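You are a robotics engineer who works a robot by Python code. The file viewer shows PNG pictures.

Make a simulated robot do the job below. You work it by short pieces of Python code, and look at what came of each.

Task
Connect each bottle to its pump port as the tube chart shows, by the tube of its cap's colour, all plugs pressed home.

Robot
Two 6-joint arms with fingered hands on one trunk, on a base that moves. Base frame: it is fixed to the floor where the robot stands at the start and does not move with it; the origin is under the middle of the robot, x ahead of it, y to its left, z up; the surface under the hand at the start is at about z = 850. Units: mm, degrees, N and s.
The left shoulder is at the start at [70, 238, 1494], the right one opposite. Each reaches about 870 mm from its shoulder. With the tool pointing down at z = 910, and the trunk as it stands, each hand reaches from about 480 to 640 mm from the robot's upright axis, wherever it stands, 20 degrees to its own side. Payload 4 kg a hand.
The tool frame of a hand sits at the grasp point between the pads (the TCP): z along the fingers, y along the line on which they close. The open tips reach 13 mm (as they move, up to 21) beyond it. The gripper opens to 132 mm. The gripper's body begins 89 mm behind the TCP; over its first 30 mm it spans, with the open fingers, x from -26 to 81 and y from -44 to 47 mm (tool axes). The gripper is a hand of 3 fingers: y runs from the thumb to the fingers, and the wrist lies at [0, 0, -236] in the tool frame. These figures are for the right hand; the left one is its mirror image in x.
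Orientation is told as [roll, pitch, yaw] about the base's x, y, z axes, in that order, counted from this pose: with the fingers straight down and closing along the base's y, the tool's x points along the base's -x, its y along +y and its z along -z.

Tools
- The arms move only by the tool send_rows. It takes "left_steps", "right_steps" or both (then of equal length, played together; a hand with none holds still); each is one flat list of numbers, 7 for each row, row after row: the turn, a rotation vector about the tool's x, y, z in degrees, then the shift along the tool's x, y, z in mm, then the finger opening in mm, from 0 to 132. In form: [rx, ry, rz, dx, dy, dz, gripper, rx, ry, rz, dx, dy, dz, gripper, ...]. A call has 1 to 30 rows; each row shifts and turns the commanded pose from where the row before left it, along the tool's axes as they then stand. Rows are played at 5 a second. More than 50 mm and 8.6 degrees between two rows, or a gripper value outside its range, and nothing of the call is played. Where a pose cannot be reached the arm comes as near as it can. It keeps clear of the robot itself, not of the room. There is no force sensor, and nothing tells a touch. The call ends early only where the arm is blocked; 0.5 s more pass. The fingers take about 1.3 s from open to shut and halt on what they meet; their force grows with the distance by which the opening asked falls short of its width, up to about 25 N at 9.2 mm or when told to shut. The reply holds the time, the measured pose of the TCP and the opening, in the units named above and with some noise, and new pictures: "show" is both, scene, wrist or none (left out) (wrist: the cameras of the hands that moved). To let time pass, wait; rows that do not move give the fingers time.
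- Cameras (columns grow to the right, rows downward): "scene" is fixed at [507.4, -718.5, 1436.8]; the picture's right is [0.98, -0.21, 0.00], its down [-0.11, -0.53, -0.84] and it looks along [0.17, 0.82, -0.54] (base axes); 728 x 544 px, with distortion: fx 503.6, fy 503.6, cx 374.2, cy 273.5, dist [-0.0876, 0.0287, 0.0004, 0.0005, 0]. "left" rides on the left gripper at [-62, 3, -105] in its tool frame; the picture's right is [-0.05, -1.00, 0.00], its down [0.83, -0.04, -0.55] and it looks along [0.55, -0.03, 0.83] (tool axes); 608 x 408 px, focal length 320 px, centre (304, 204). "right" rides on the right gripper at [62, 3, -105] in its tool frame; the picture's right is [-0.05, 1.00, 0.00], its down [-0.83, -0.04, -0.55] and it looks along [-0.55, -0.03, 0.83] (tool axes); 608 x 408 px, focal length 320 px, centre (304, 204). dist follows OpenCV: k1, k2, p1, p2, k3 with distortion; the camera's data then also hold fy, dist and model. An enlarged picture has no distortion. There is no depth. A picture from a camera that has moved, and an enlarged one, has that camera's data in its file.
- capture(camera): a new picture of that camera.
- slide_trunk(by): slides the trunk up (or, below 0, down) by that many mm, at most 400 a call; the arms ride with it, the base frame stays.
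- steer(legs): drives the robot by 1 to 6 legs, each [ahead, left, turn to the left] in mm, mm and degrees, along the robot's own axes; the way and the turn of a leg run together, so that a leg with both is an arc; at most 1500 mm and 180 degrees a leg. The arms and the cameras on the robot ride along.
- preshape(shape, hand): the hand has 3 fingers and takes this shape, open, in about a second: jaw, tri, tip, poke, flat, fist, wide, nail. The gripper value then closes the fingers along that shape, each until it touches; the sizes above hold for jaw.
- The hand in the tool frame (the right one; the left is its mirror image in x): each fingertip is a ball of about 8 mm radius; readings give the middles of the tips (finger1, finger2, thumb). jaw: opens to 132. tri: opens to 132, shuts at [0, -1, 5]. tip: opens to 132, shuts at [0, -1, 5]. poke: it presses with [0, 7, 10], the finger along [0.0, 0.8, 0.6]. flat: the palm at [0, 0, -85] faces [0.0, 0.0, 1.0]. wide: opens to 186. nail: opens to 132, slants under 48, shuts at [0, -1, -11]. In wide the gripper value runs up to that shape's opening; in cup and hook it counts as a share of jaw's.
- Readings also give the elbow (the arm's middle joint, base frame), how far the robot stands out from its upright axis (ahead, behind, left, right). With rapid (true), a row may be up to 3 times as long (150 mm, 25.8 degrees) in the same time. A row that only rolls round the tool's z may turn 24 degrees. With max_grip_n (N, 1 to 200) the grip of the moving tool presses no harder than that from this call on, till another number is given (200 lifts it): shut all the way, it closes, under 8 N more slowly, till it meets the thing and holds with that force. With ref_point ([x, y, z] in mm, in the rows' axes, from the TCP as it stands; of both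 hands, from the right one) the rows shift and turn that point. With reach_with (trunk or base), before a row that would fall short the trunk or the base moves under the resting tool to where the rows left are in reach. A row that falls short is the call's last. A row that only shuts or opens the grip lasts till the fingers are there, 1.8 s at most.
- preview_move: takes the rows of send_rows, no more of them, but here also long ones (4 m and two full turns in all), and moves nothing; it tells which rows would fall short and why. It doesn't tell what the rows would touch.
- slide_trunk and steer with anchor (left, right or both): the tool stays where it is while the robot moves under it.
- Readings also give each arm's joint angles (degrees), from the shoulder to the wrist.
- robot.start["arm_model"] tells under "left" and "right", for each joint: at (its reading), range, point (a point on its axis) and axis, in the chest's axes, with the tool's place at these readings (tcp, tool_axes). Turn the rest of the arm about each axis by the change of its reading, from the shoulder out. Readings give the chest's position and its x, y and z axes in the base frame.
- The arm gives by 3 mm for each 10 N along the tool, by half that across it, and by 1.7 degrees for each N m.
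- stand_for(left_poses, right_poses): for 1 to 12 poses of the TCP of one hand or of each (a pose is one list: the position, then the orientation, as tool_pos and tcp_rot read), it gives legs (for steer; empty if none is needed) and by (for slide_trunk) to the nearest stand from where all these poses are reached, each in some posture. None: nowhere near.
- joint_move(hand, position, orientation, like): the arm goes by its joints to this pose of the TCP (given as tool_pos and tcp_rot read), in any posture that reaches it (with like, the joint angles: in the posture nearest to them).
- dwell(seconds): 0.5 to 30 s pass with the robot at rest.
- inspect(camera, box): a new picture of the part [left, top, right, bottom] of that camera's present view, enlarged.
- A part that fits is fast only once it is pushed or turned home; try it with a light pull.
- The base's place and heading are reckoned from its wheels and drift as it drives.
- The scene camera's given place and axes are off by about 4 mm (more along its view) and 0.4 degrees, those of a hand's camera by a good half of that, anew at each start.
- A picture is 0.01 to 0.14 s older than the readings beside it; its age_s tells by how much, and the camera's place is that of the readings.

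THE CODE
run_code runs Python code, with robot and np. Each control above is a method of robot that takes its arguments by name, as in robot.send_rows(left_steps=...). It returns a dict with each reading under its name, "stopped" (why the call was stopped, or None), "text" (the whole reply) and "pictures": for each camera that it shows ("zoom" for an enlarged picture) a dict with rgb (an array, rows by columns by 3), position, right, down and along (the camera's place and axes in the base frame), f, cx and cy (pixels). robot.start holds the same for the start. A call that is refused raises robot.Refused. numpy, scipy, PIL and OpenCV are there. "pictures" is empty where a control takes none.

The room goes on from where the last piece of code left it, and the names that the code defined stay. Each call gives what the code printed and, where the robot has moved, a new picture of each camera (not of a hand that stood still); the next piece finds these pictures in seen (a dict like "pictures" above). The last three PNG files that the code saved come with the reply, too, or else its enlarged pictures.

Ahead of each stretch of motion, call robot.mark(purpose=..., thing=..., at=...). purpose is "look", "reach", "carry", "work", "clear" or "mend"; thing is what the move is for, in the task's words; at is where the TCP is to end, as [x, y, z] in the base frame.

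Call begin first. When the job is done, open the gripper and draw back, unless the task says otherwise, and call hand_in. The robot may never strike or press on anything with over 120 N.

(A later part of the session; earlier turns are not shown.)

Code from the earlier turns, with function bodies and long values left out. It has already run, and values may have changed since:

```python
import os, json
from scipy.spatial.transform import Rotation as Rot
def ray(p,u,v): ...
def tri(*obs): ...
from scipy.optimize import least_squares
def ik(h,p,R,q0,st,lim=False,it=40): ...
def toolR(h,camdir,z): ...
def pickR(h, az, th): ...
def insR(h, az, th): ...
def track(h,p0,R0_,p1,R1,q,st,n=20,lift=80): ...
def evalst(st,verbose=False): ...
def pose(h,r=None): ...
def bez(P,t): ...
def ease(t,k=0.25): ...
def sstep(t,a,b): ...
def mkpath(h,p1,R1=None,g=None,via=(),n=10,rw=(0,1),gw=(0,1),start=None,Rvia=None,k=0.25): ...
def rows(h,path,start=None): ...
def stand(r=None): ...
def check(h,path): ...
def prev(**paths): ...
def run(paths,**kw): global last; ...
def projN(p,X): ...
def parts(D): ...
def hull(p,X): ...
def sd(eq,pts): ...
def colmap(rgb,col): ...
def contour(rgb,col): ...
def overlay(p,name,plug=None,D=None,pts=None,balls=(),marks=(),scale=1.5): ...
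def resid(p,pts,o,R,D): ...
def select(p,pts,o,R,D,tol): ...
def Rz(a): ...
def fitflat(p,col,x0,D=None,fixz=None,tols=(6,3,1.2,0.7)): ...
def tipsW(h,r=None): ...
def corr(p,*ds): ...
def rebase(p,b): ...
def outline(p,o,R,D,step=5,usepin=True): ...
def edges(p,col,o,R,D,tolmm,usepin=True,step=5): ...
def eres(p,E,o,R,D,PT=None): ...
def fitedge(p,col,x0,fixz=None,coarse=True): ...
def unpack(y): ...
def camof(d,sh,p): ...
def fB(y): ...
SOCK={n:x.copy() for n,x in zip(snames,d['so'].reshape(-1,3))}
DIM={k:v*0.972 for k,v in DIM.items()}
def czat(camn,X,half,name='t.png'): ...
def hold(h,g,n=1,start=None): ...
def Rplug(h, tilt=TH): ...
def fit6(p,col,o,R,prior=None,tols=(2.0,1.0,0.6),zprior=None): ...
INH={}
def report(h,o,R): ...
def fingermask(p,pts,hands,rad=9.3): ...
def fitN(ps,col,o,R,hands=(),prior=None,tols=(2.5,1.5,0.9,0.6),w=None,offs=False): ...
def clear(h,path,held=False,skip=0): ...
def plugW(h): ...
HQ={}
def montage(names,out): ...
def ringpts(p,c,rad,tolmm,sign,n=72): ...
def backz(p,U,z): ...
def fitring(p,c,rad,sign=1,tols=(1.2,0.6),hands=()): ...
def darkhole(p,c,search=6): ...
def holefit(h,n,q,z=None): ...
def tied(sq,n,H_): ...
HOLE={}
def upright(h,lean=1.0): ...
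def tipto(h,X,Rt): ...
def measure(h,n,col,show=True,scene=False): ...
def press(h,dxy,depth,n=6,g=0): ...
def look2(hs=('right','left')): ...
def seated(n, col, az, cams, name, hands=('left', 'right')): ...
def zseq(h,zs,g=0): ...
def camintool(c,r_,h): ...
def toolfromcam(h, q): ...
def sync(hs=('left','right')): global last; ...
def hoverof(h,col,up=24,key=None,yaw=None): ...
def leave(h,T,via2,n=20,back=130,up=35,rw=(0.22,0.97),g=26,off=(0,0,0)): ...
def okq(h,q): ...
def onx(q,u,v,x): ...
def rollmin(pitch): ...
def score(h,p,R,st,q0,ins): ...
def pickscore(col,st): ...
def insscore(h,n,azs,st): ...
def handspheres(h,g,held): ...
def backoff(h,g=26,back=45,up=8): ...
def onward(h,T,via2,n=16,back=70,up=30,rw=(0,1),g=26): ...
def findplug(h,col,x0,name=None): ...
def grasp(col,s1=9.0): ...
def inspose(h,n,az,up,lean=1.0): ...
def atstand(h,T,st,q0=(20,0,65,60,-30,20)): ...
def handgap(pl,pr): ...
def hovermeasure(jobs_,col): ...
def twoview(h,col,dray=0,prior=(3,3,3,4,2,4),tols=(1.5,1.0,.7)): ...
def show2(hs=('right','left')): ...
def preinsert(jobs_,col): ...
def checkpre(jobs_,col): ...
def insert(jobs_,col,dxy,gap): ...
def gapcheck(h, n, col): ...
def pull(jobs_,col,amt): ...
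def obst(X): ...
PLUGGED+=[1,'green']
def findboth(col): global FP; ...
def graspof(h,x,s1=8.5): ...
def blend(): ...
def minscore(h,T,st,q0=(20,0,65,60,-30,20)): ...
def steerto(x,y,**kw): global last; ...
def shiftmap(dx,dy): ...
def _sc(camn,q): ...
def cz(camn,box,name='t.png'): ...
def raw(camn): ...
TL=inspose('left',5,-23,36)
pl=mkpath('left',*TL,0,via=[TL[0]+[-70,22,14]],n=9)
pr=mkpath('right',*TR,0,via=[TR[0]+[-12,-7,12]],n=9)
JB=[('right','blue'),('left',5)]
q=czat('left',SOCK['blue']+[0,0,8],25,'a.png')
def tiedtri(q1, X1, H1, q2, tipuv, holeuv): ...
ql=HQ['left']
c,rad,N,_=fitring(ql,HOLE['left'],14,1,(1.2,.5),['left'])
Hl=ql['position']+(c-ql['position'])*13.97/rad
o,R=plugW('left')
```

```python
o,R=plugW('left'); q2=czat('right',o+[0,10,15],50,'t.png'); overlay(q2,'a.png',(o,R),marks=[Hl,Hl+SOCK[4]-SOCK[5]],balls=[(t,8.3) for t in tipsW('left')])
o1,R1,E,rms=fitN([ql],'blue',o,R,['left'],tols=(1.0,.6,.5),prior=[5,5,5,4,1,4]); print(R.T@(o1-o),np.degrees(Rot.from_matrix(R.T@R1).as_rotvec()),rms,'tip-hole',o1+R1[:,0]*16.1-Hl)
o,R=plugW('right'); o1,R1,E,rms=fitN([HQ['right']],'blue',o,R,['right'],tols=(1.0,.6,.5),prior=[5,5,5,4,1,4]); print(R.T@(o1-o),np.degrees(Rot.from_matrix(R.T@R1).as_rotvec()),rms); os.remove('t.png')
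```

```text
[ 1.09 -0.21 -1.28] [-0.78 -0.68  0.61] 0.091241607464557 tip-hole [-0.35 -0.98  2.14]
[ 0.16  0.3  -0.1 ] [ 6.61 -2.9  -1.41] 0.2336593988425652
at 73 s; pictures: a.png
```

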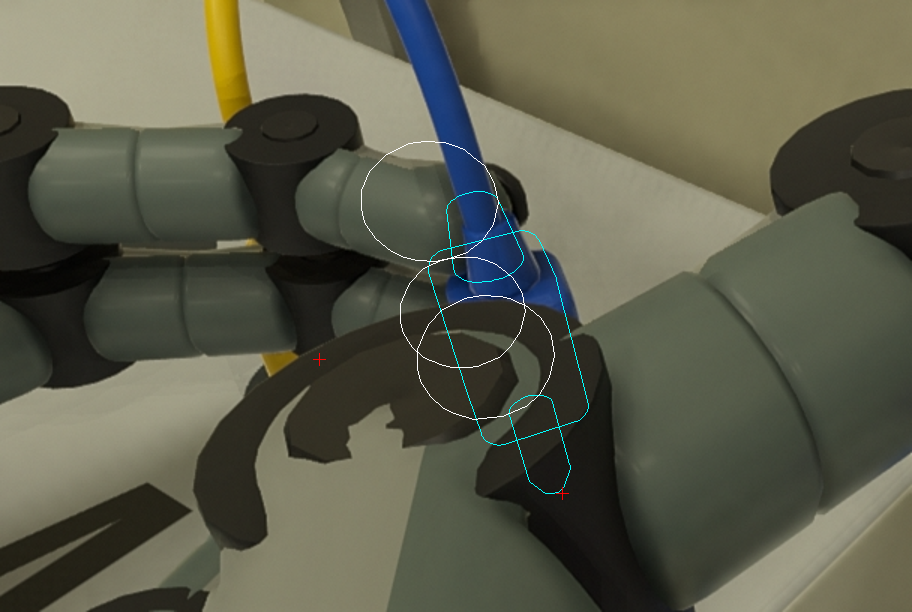

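```python
def insert(jobs_,col,dxy,gap):
    hs=[h for h,n in jobs_]; z0={h:pose(h)[0][2] for h in hs}
    robot.mark(purpose='work',thing='press the %s plugs home'%col,at=(pose(hs[0])[0]-[0,0,gap[hs[0]]+16]).tolist())
    paths={}
    for h in hs:
        p,R=pose(h); D_=gap[h]+8.0; paths[h]=[(p+[dxy[h][0],dxy[h][1],-D_*u],R,0) for u in (0.03,0.25,0.65,1.0)]
    run(paths); sync()
    dz={h:round(z0[h]-pose(h)[0][2]-gap[h],1) for h in hs}; print('entered',dz)
    if min(dz.values())<4.2: print('NOT SURE'); look2(hs); return
    run({h:zseq(h,[-3,-8,-13,-17,-19]) for h in hs}); sync()
    dz={h:round(z0[h]-pose(h)[0][2]-gap[h],1) for h in hs}; print('depth',dz); look2(hs)
HOLE['right']=plugW('right')[0]+plugW('right')[1][:,0]*16.1-np.array([-1.8,-1.6,5.4]); HOLE['left']=Hl
insert(JB,'blue',dict(right=(1.8,1.6),left=(1.0,0.6)),dict(right=5.4,left=2.9))
q=czat('left',SOCK['blue']+[0,0,8],25,'a.png')
```

```text
right pos [ 889.2  -93.8 1047.7] err [-0.2   1.73  4.1 ] roterr [0.0, -0.34, 0.04] w 11.1 tips [[11.7, 10.9, 3.7], [-12.4, 12.8, 4.5], [-0.1, -11.0, 1.9]] q [27.0, -7.6, 0.0, 62.1, 77.5, -25.9, -1.2]
left pos [887.4  25.  973.3] err [ 0.08 -1.34  2.82] roterr [0.05, -0.22, -0.07] w 9.6 tips [[-11.6, 10.0, 3.5], [12.0, 12.3, 5.0], [-1.0, -11.5, 2.7]] q [28.1, -8.7, 0.0, 46.7, 114.6, -19.6, -41.5]
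t 73.8 chest [128.6, -37.6, 1365.2]
entered {'right': np.float64(4.1), 'left': np.float64(5.3)}
NOT SURE
at 74 s; pictures: scene, right, left, m2.png, m.png, a.png
```

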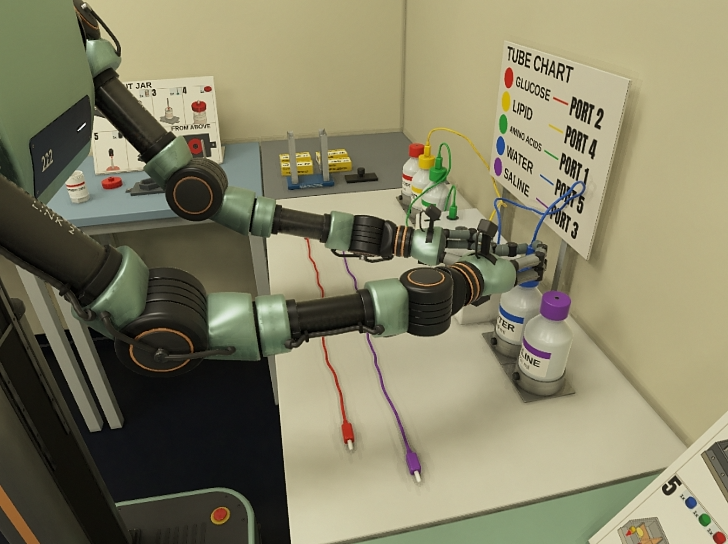

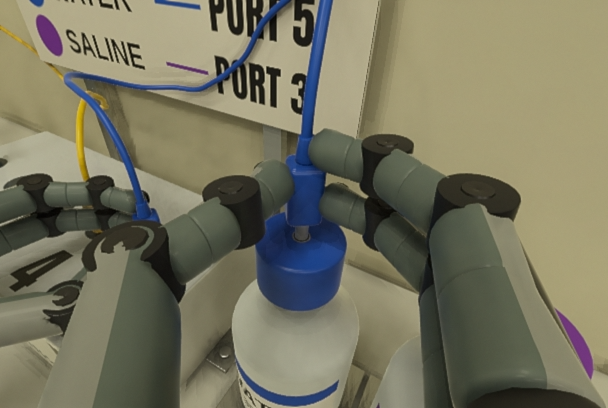

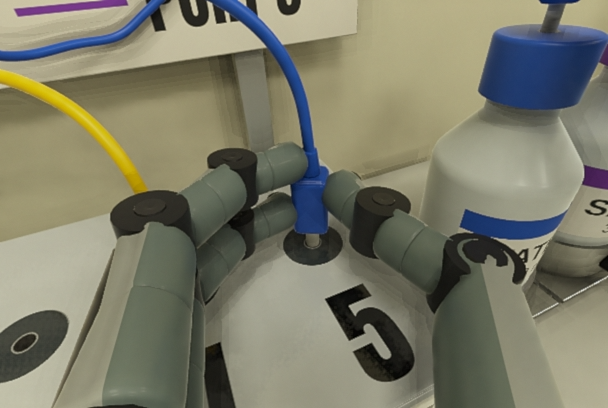

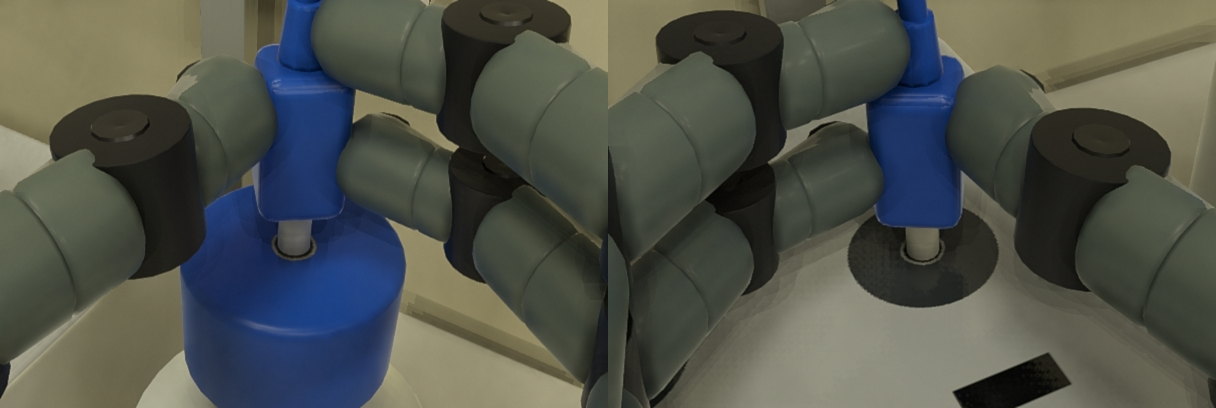

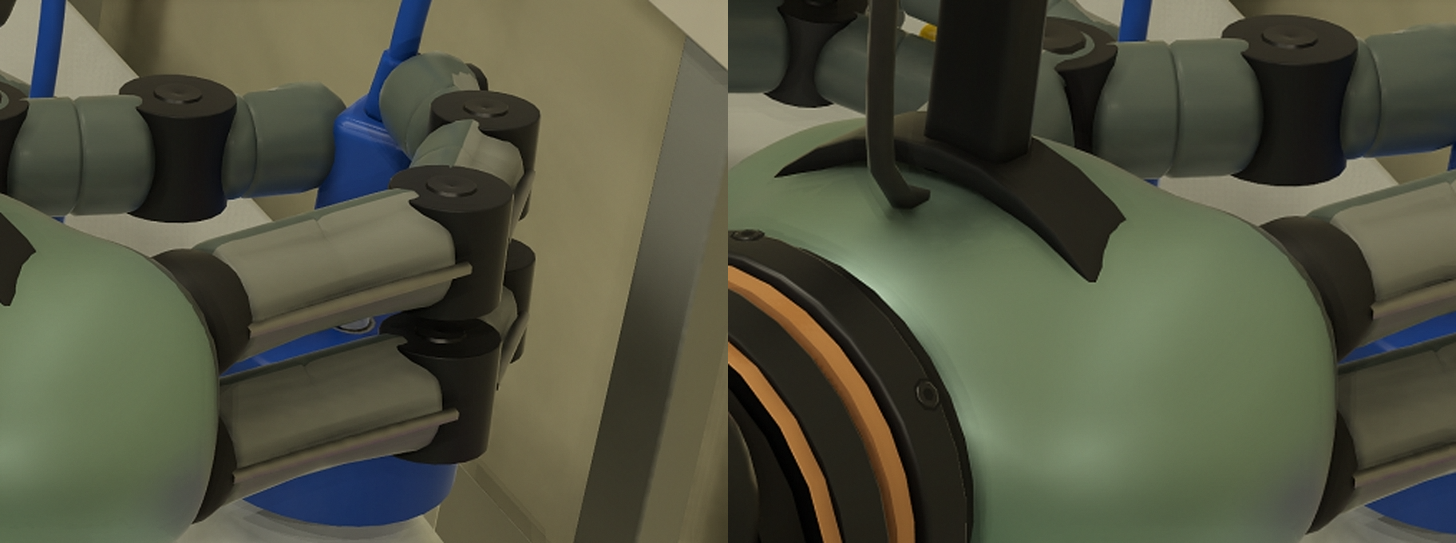

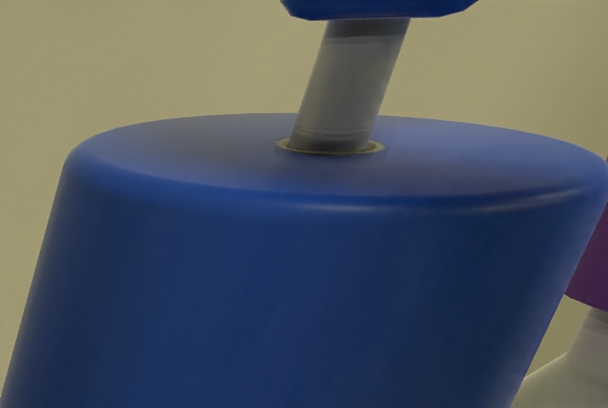

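```python
robot.mark(purpose='work',thing='press the blue plugs home',at=(pose('left')[0]-[0,0,10.5]).tolist())
z0={h:pose(h)[0][2] for h in HOLE}
run({h:zseq(h,[-3,-8,-13,-17,-19]) for h in HOLE}); sync()
print({h:z0[h]-pose(h)[0][2] for h in HOLE}); look2()
for h,n in JB: gapcheck(h,n,'blue')
os.remove('t.png'); q=czat('left',SOCK['blue']+[0,0,8],25,'a.png')
```

```text
right pos [ 888.2  -93.3 1036.5] err [-1.25 -0.02  8.05] roterr [0.03, -0.67, -0.16] w 11.1 tips [[11.7, 10.9, 3.7], [-12.4, 12.8, 4.5], [-0.1, -11.0, 1.9]] q [28.0, -7.3, 0.0, 57.7, 86.0, -25.5, -10.0]
left pos [886.7  25.8 962.6] err [-0.24  0.94  8.45] roterr [0.13, -0.61, -0.04] w 9.6 tips [[-11.6, 10.0, 3.5], [11.5, 13.3, 4.2], [-1.0, -11.5, 2.7]] q [30.9, -8.3, 0.0, 39.1, 127.0, -22.5, -54.1]
t 75.1 chest [124.9, -37.9, 1364.8]
{'right': np.float64(11.563131336038396), 'left': np.float64(11.62626236003075)}
right slip in hand [-0.02  0.17  0.  ] front z - hole z 0.5
left slip in hand [-0.62 -0.25  0.  ] front z - hole z 0.2
at 75 s; pictures: scene, right, left, m2.png, m.png, a.png
```

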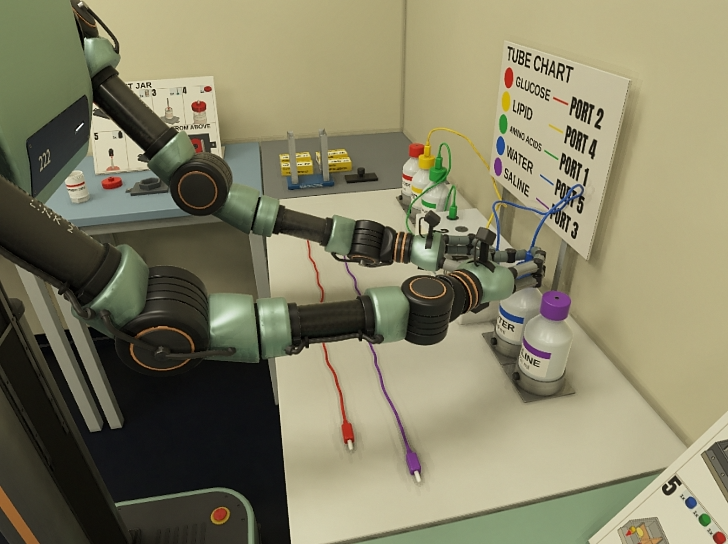

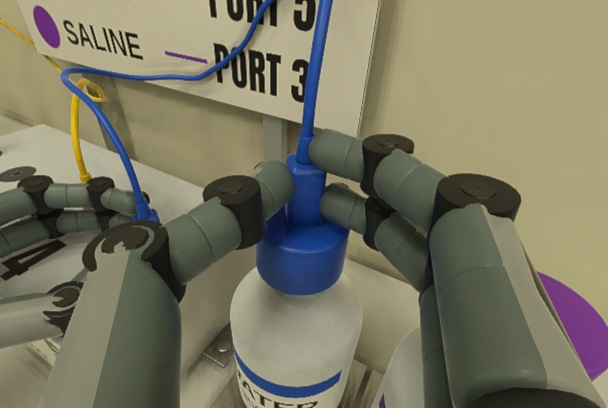

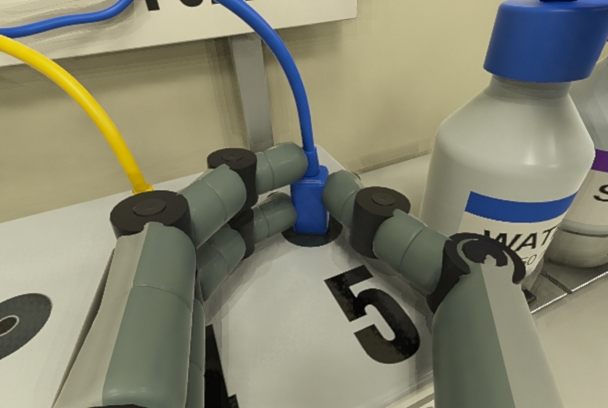

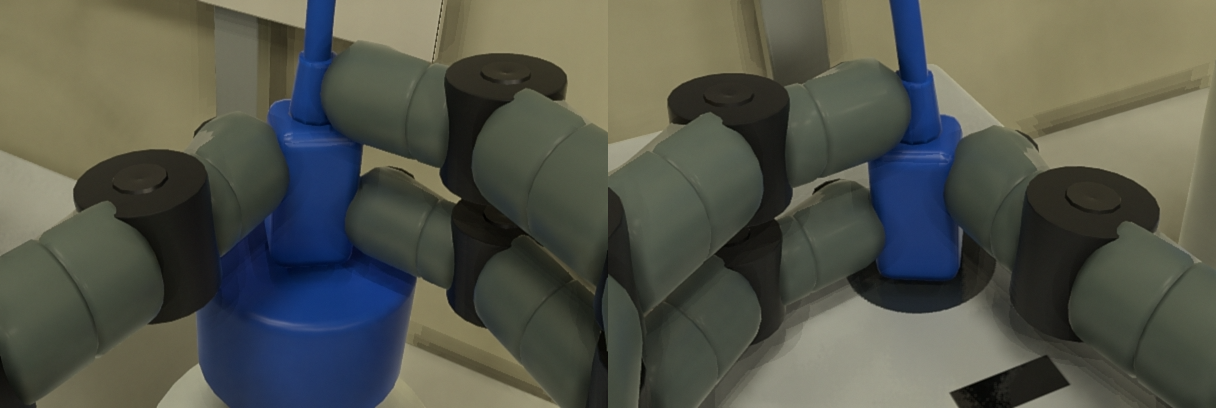

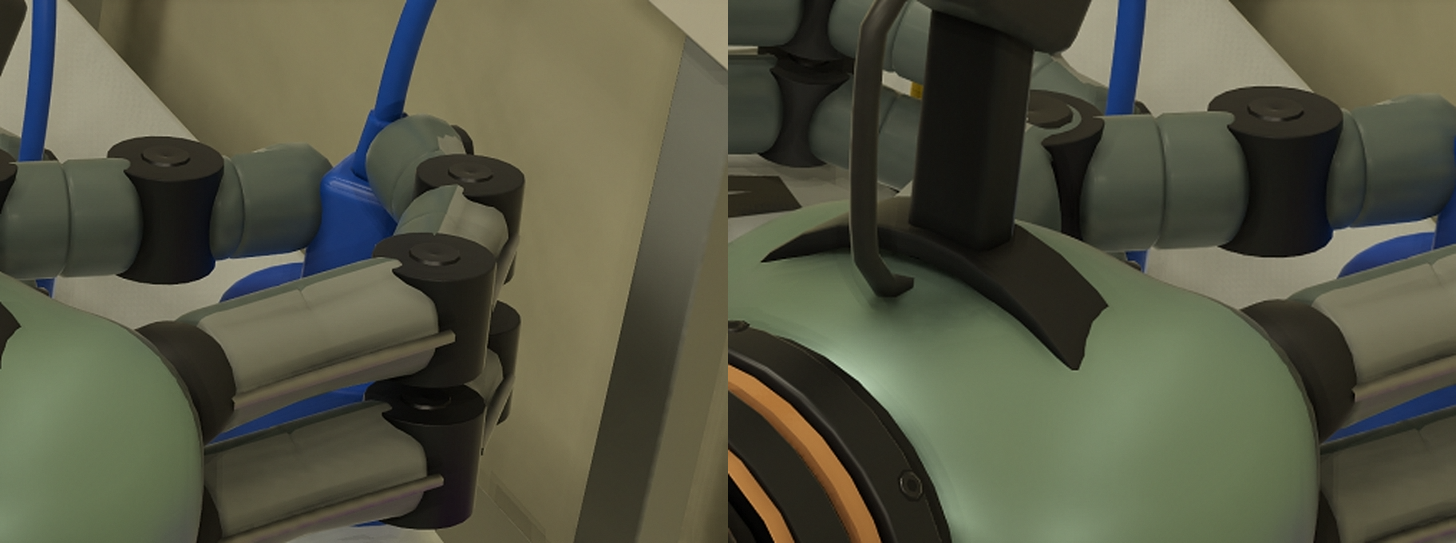

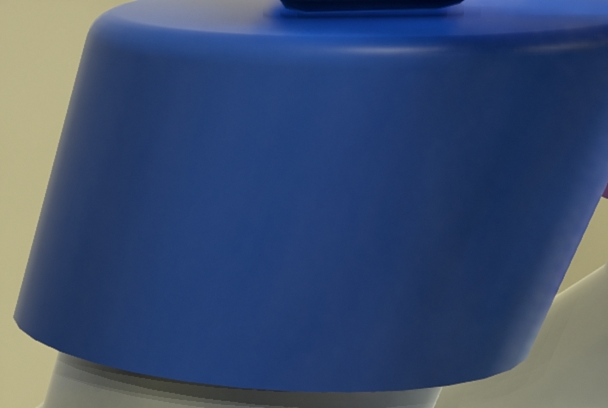

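```python
q=cz('left',[520,0,600,40],'a.png')
q=czat('left',HOLE['left'],14,'b.png')
q=czat('right',HOLE['right'],14,'c.png')
```

```text
at 75 s; pictures: a.png, b.png, c.png
```

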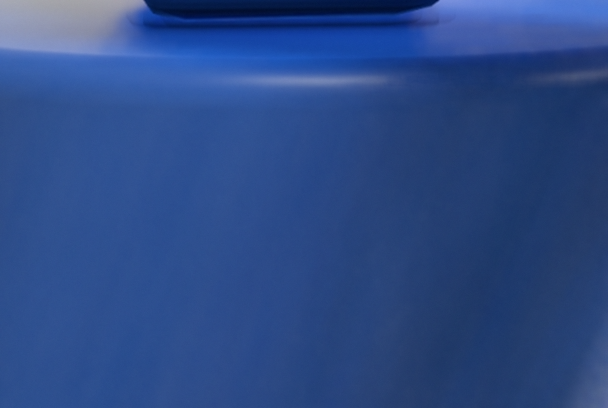

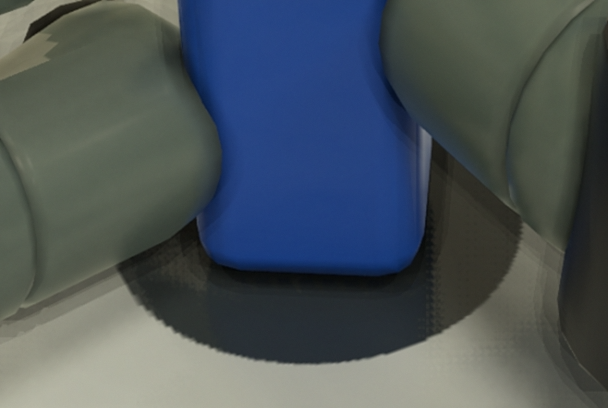

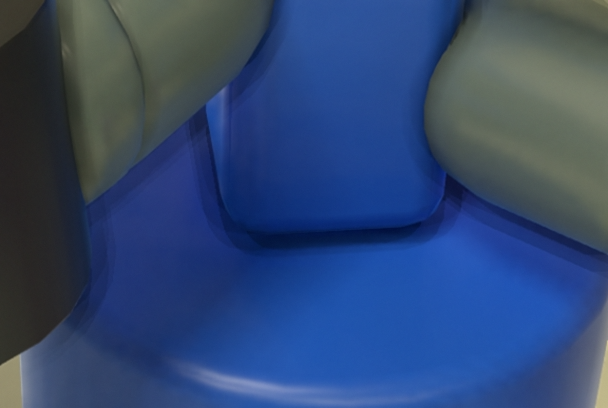

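```python
pull(JB,'blue',dict(right=14,left=13))
q=cz('left',[520,0,600,40],'a.png')
```

```text
right pos [ 889.8  -94.1 1037.7] err [ -1.19   1.12 -12.19] roterr [-0.58, 0.83, -0.04] w 11.1 tips [[11.7, 10.9, 3.7], [-12.4, 12.8, 4.5], [-0.1, -11.0, 1.9]] q [27.0, -7.5, 0.0, 60.7, 80.0, -25.7, -4.0]
left pos [886.9  25.9 962.3] err [  1.29   0.3  -12.22] roterr [0.38, 0.92, 0.15] w 9.6 tips [[-11.6, 10.0, 3.5], [12.0, 11.9, 5.2], [-1.0, -11.5, 2.7]] q [28.8, -8.6, 0.0, 44.1, 118.8, -20.3, -45.8]
t 76.3 chest [131.6, -38.6, 1364.7]
rose {'right': np.float64(0.9), 'left': np.float64(2.1)}
right slip in hand [-0.   -0.03  0.  ] front z - hole z 1.3
left slip in hand [-0.18 -0.2   0.  ] front z - hole z 1.8
at 76 s; pictures: scene, right, left, m2.png, m.png, a.png
```

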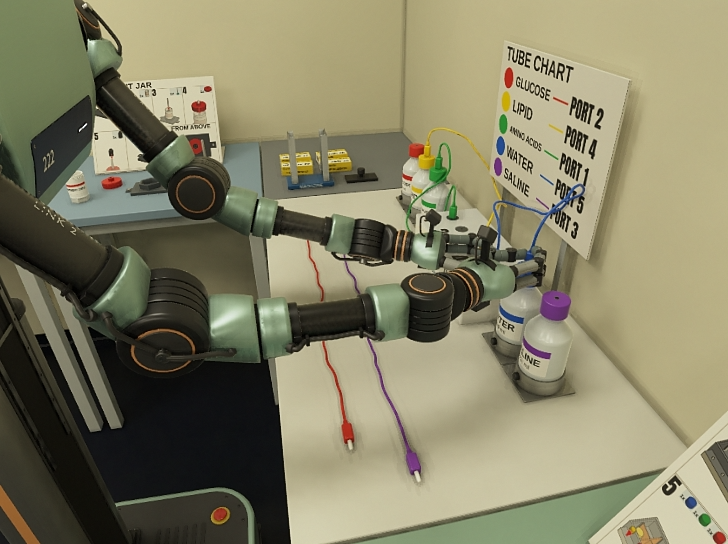

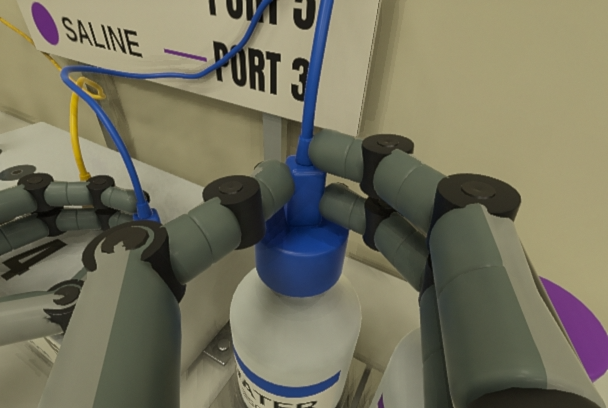

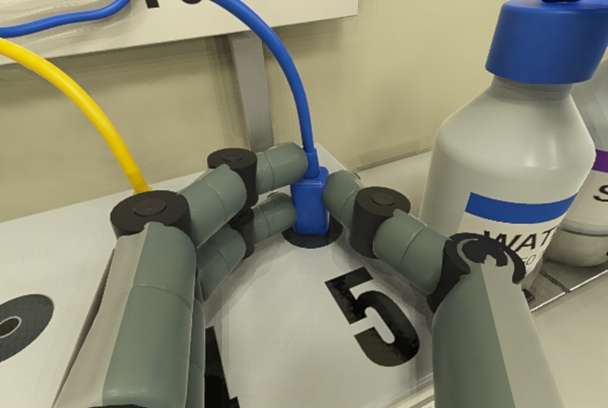

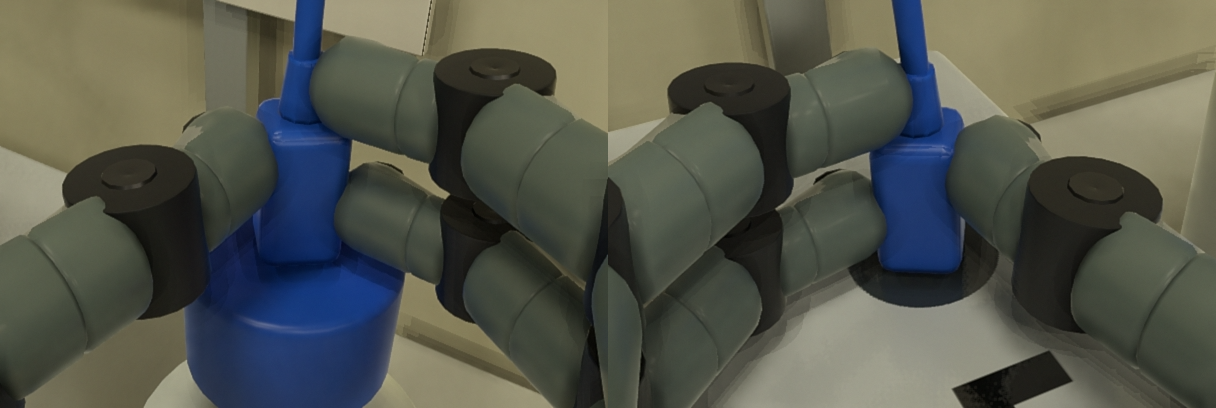

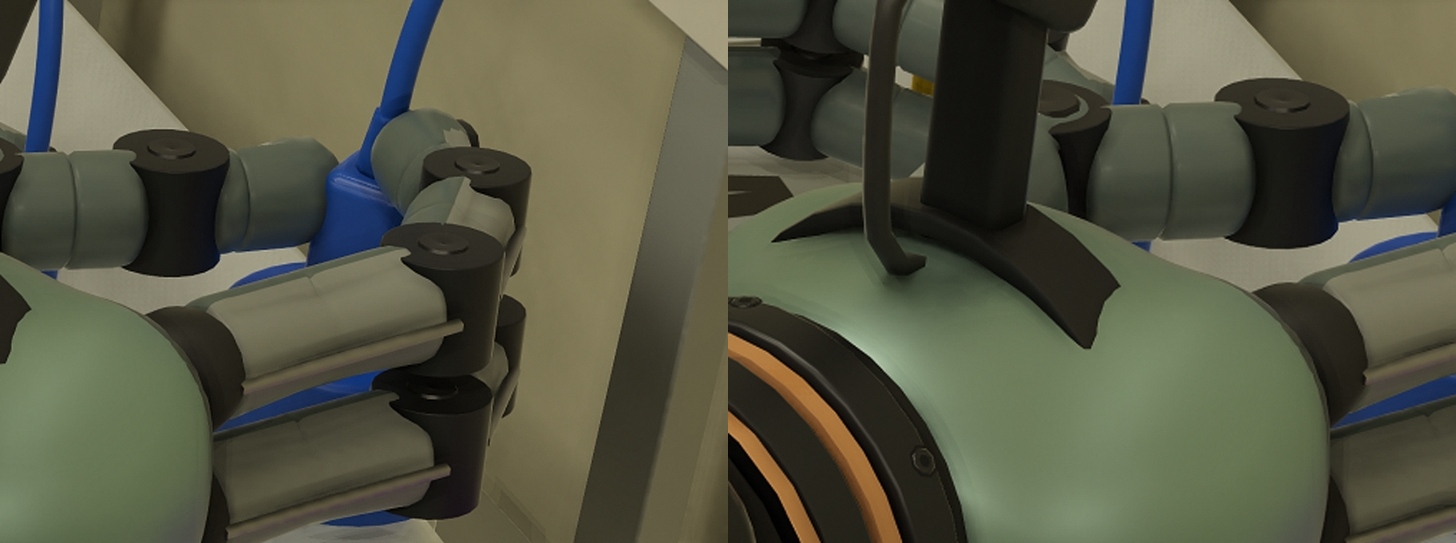

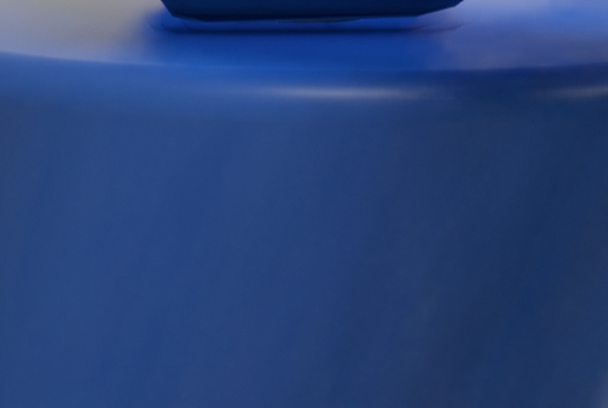

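```python
pr=backoff('right'); pl=backoff('left',20)
clear('left',pl); prev(left=pl,right=pr)
robot.mark(purpose='clear',thing='blue plugs',at=pl[-1][0].tolist())
r=run(dict(left=pl,right=pr)); sync(); PLUGGED+=[5,'blue']
def seatport(h,n,col,az,name):
    # plug against the port's disc, both ranged in the same picture
    q=czat(h,SOCK[n]+[0,0,14],30); cm=colmap(q['rgb'],col); c=SOCK[n].copy(); best=None
    hd=np.array([np.cos(np.radians(az)),np.sin(np.radians(az)),0]); Rp=np.c_[[0,0,-1.],np.cross(hd,[0,0,1.]),-hd]
    allp=contour(q['rgb'],col); allp=allp[fingermask(q,allp,[h])]; mm=np.linalg.norm(c-q['position'])/q['f']; x=np.zeros(2)
    for tol in (6,3,1.5):
        pts=select(q,allp,c+[*x,0],Rp,DIM,tol)[::3]; x=least_squares(lambda y:resid(q,pts,c+[*y,0],Rp,DIM)*mm,x,loss='soft_l1',f_scale=tol/4).x
    c=c+[*x,0]; rad=14
    for tol in (2,0.8):
        U=ringpts(q,c,rad,tol,1,120); U=U[fingermask(q,U,[h])]; U=U[sd(hull(q,c+parts(DIM)[0]@Rp.T)[1],U)*mm>1.5]; X=backz(q,U,c[2])[:,:2]
        s=least_squares(lambda y:np.linalg.norm(X-y[:2],axis=1)-y[2],[c[0],c[1],rad],loss='soft_l1',f_scale=0.05); c[:2]=s.x[:2]; rad=s.x[2]
    H_=q['position']+(c-q['position'])*13.97/rad
    o,R,E,rms=fitN([q],col,H_+[0,0,.3],Rp,[h],tols=(2,1.2,.7),prior=[6,.05,.05,10,2,2])
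    print(n,col,'disc r %.2f N %d'%(rad,len(U)),'front-hole',o-H_,'axis',R[:,0]*57.3,'rms %.2f'%rms,'map err',H_-SOCK[n]); overlay(q,name,(o,R),pts=U,marks=[H_]); os.remove('t.png')
seatport('left',5,'blue',-18,'a.png')
czat('right',SOCK['blue']+[0,0,12],30,'b.png')
```

```text
left clear {'pump': (3.5, 0), 'plug4': (0.1, 0), 'tube4': (7.6, 0)}
left q [ 17.5   -8.08  62.15  97.95 -19.72 -24.13] margin 14.3 err 0.000 dq 8 minpitch 20 maxrot 0.0 maxstep 15.2
right q [ 18.57  -5.38  74.04  72.49 -28.47   6.39] margin 15.9 err 0.000 dq 5 minpitch 26 maxrot 0.0 maxstep 15.2
every row is in reach
left fingertips at the last pose, as now bent (base frame): [[854.0, 49.0, 986.0], [855.0, 53.0, 962.0], [844.0, 31.0, 971.0]]
right fingertips at the last pose, as now bent (base frame): [[860.0, -122.0, 1060.0], [861.0, -126.0, 1037.0], [847.0, -105.0, 1046.0]]
left pos [845.3  43.2 973.6] err [1.02 0.7  1.99] roterr [0.17, 0.01, 0.03] w 19.4 tips [[-11.7, 17.5, 6.8], [11.4, 17.6, 5.6], [-0.2, -18.7, 4.2]] q [17.4, -7.9, 0.0, 63.2, 96.2, -19.6, -22.2]
right pos [ 850.9 -114.5 1046.8] err [-0.18  1.14  1.97] roterr [-0.26, -0.04, -0.05] w 25.7 tips [[11.9, 21.5, 5.1], [-12.0, 21.0, 6.1], [0.4, -22.9, 4.2]] q [18.5, -6.0, 0.0, 75.3, 70.4, -28.7, 8.0]
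t 78.4 chest [130.4, -37.8, 1364.2]
5 blue disc r 13.97 N 91 front-hole [0.25 0.76 0.21] axis [ -0.43   1.69 -57.27] rms 0.70 map err [0.98 2.07 0.01]
at 78 s; pictures: scene, right, left, a.png, b.png
```

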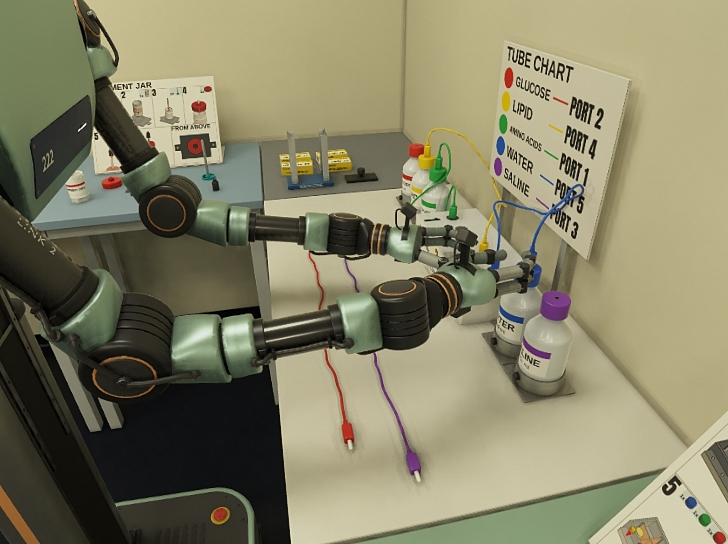

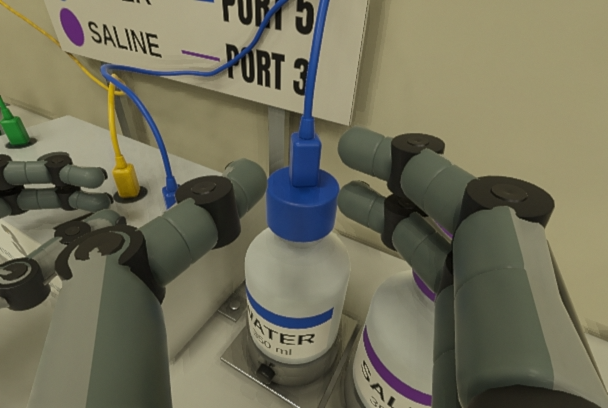

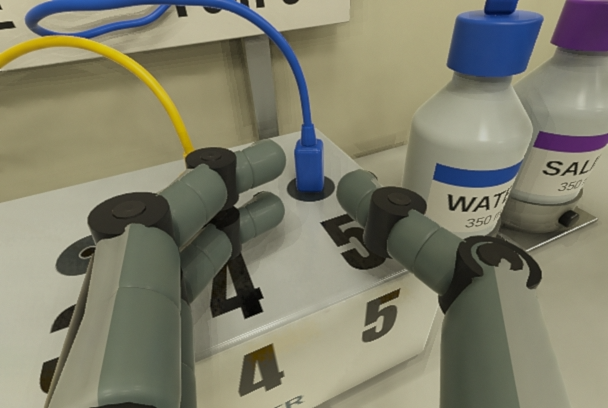

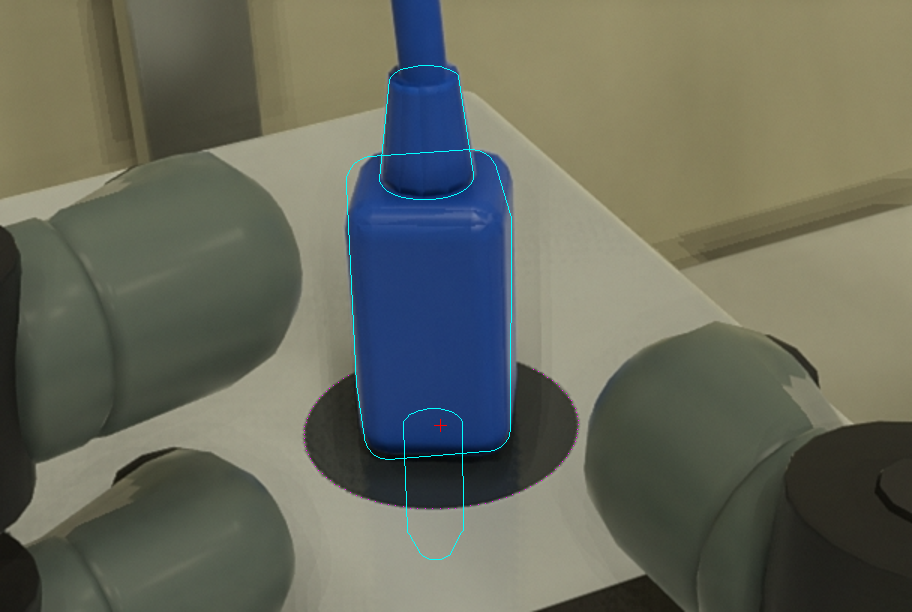

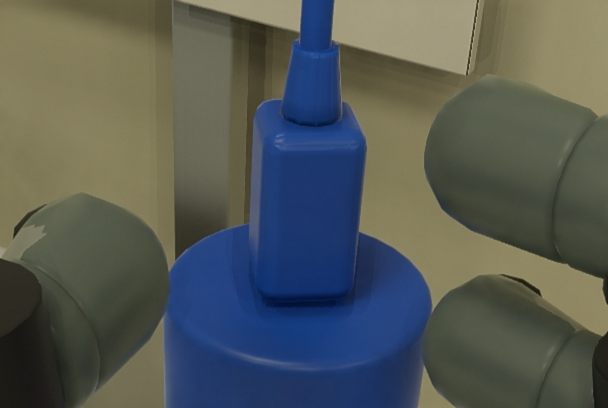

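```python
seatport('left',5,'blue',-28,'a.png'); os.remove('a.png')
shiftmap(0.8,1.0)
TR=hoverof('right','purple',28); TL=hoverof('left','purple',28)
pr=onward('right',TR,[[655,-290,1000]],up=5); pl=onward('left',TL,[[650,310,1000]],back=90,up=25)
clear('right',pr); clear('left',pl); prev(left=pl,right=pr); handgap(pl,pr)
```

```text
5 blue disc r 13.97 N 91 front-hole [-0.   -0.    0.32] axis [ -0.28   0.23 -57.3 ] rms 0.25 map err [0.98 2.07 0.01]
right clear {'table': (28.2, 15), 'purple': (29.2, 0), 'blue': (29.0, 0), 'plugblue': (31.5, 0)}
left clear {'table': (28.2, 15), 'pump': (14.7, 0), 'plug4': (25.3, 0), 'plug5': (34.7, 0), 'tube4': (32.1, 0)}
left q [  20.13   14.26   82.87    7.61 -103.17   -2.91] margin 11.8 err 0.000 dq 20 minpitch 20 maxrot 7.8 maxstep 32.2
right q [  19.97   -0.61   85.26   -6.86 -105.29   -1.91] margin 9.4 err 0.000 dq 9 minpitch 30 maxrot 7.7 maxstep 27.8
every row is in reach
left fingertips at the last pose, as now bent (base frame): [[663.0, 310.0, 885.0], [663.0, 334.0, 888.0], [626.0, 322.0, 888.0]]
right fingertips at the last pose, as now bent (base frame): [[672.0, -284.0, 889.0], [671.0, -307.0, 891.0], [628.0, -296.0, 891.0]]
hands gap 117 span [177, 186, 205, 236, 275, 317, 360, 404]
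at 78 s; pictures: scene, 410_zoom.png
```

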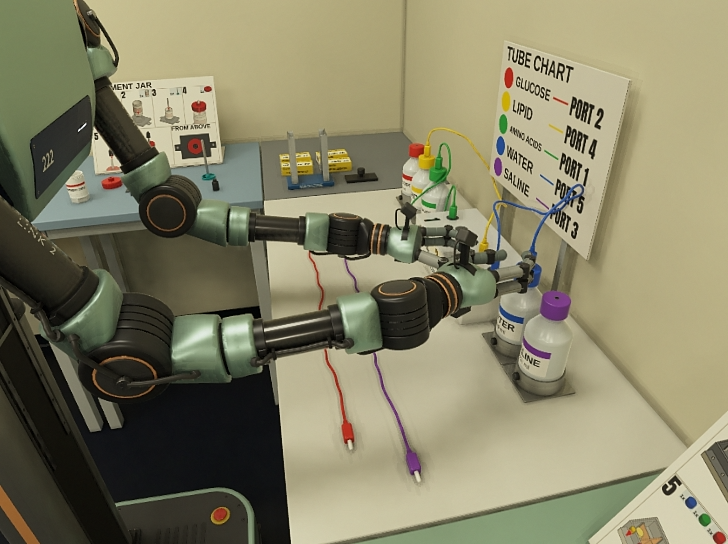

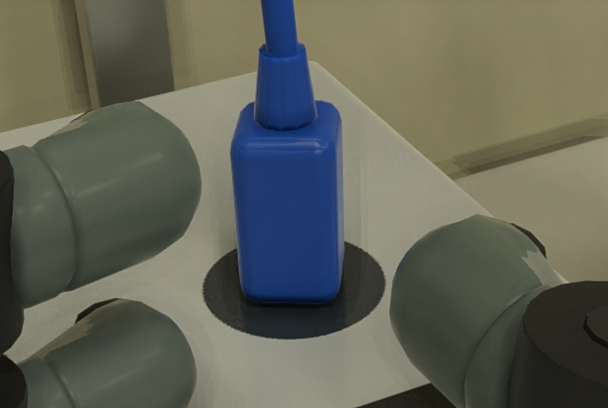

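```python
pr=onward('right',TR,[[655,-290,1000]],up=5,n=17); pl=onward('left',TL,[[650,310,1000]],back=90,up=25,n=17)
robot.mark(purpose='reach',thing='purple tube plugs',at=TR[0].tolist())
r=run(dict(left=pl,right=pr)); sync()
findboth('purple')
```

```text
left pos [644.7 322.2 893.9] err [-0.86 -1.07 -0.07] roterr [0.1, -0.3, 0.37] w 24.1 tips [[-12.3, 21.3, 5.5], [11.5, 21.8, 5.3], [-0.2, -21.2, 4.1]] q [19.5, 14.6, 0.0, 84.3, 7.9, -103.4, -2.1]
right pos [ 649.7 -294.7  896. ] err [ 0.23 -1.33  2.03] roterr [-0.2, 0.1, 0.09] w 25.7 tips [[11.9, 21.5, 5.1], [-12.0, 21.0, 6.1], [0.4, -22.9, 4.2]] q [20.3, -0.9, 0.0, 85.7, -7.3, -105.8, -2.2]
t 82.2 chest [130.4, -37.3, 1364.2]
right purple free z [ 651.81 -312.99  859.04  -89.87] fixed z [ 651.8  -313.3   858.51  -89.89] N 155 rms 0.15
left purple free z [647.32 344.34 858.9   90.79] fixed z [647.31 344.6  858.51  90.81] N 143 rms 0.19
at 82 s; pictures: scene, right, left, m2.png
```

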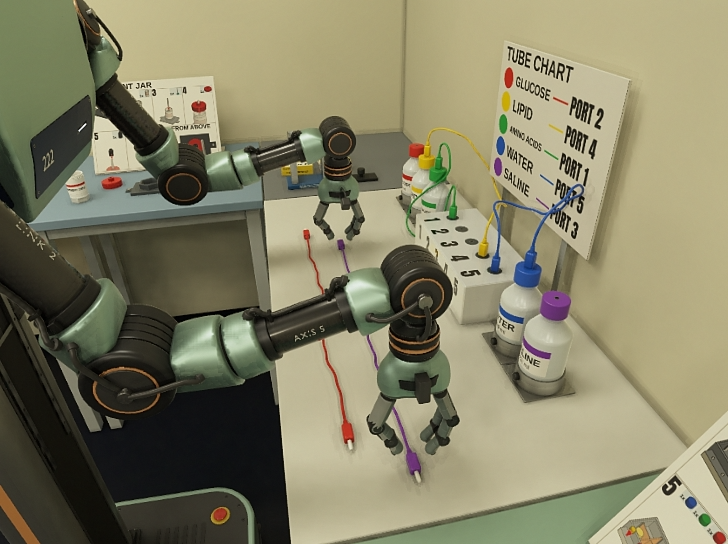

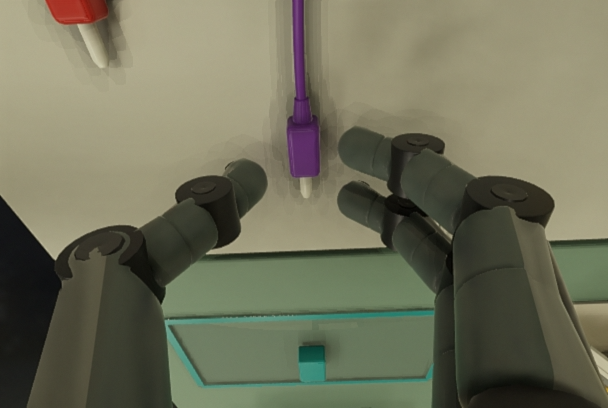

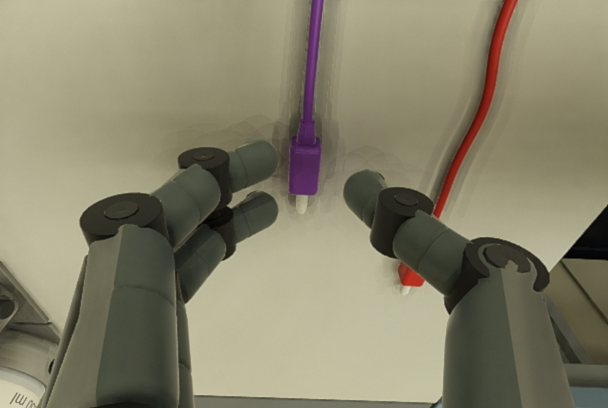

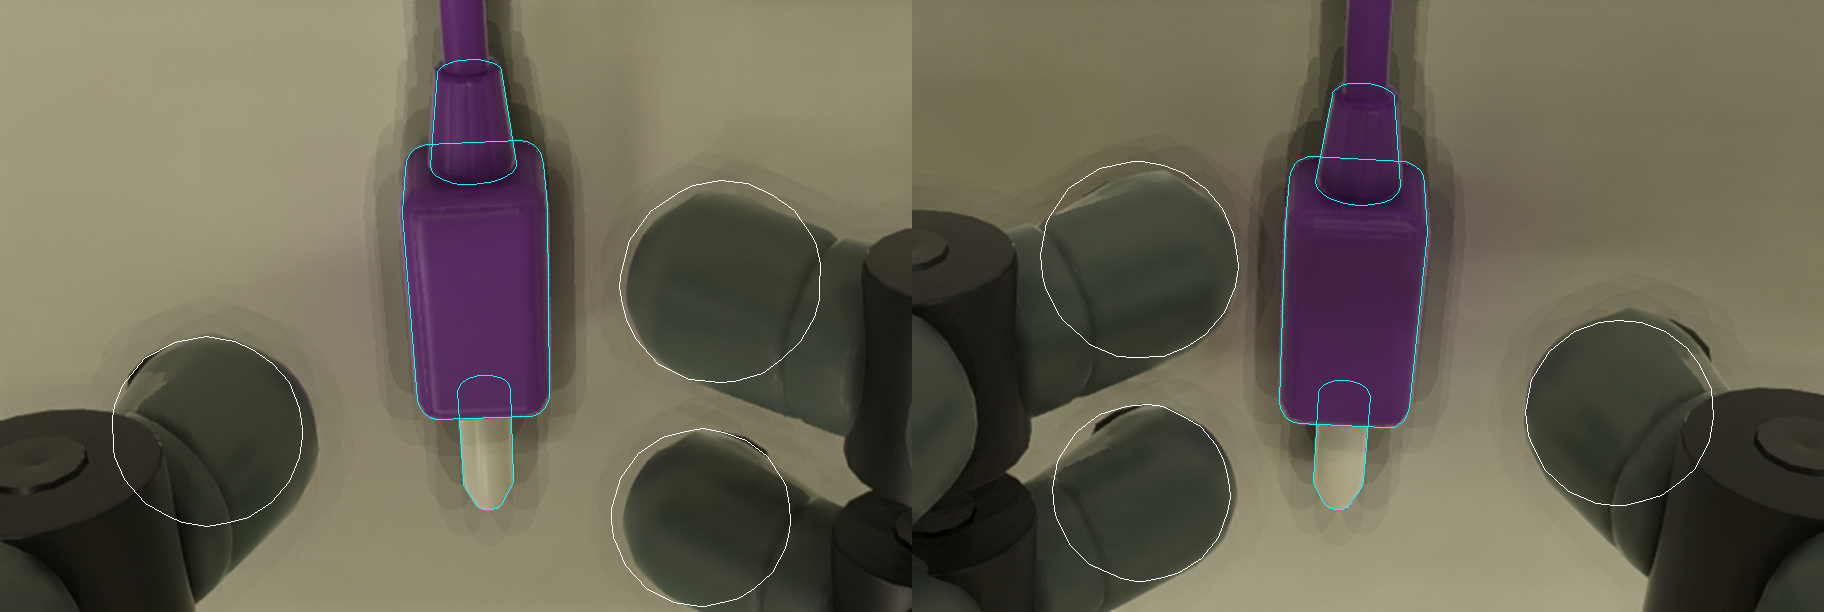

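```python
blend(); grasp('purple',8.7)
```

```text
right pos [ 650.7 -293.5  864.7] err [-1.26 -1.26 -1.55] roterr [-0.1, -0.1, 0.49] w 10.1 tips [[12.0, 11.9, 5.2], [-11.9, 12.0, 5.3], [0.2, -12.9, 4.3]] q [19.5, -1.0, 0.0, 81.2, -7.1, -100.5, -1.5]
left pos [648.2 323.2 866.5] err [ 0.39 -0.37  0.32] roterr [0.0, -0.2, -0.42] w 7.9 tips [[-12.2, 12.1, 4.8], [11.8, 13.1, 6.0], [-0.2, -14.0, 3.9]] q [19.7, 13.8, 0.0, 79.0, 7.2, -98.4, -3.2]
t 84.7 chest [130.3, -37.5, 1364.2]
right front [ 650.6  -314.35  858.85] in tool [-20.83  -1.77   8.69] rot vs nominal(plug axes) [-4.   -2.61 -8.22] tips in plug frame [[-34.6, 8.7, 2.4], [-11.0, 12.1, 3.8], [-19.4, -14.2, 2.2]]
 rms 0.16 119
left front [646.4  346.06 858.67] in tool [21.9  -1.6   9.87] rot vs nominal(plug axes) [ 2.63 -0.99  4.9 ] tips in plug frame [[-35.4, -10.6, 2.6], [-11.6, -13.6, 3.6], [-21.4, 14.4, 3.4]]
 rms 0.17 121
at 85 s; pictures: scene, right, left, m2.png
```

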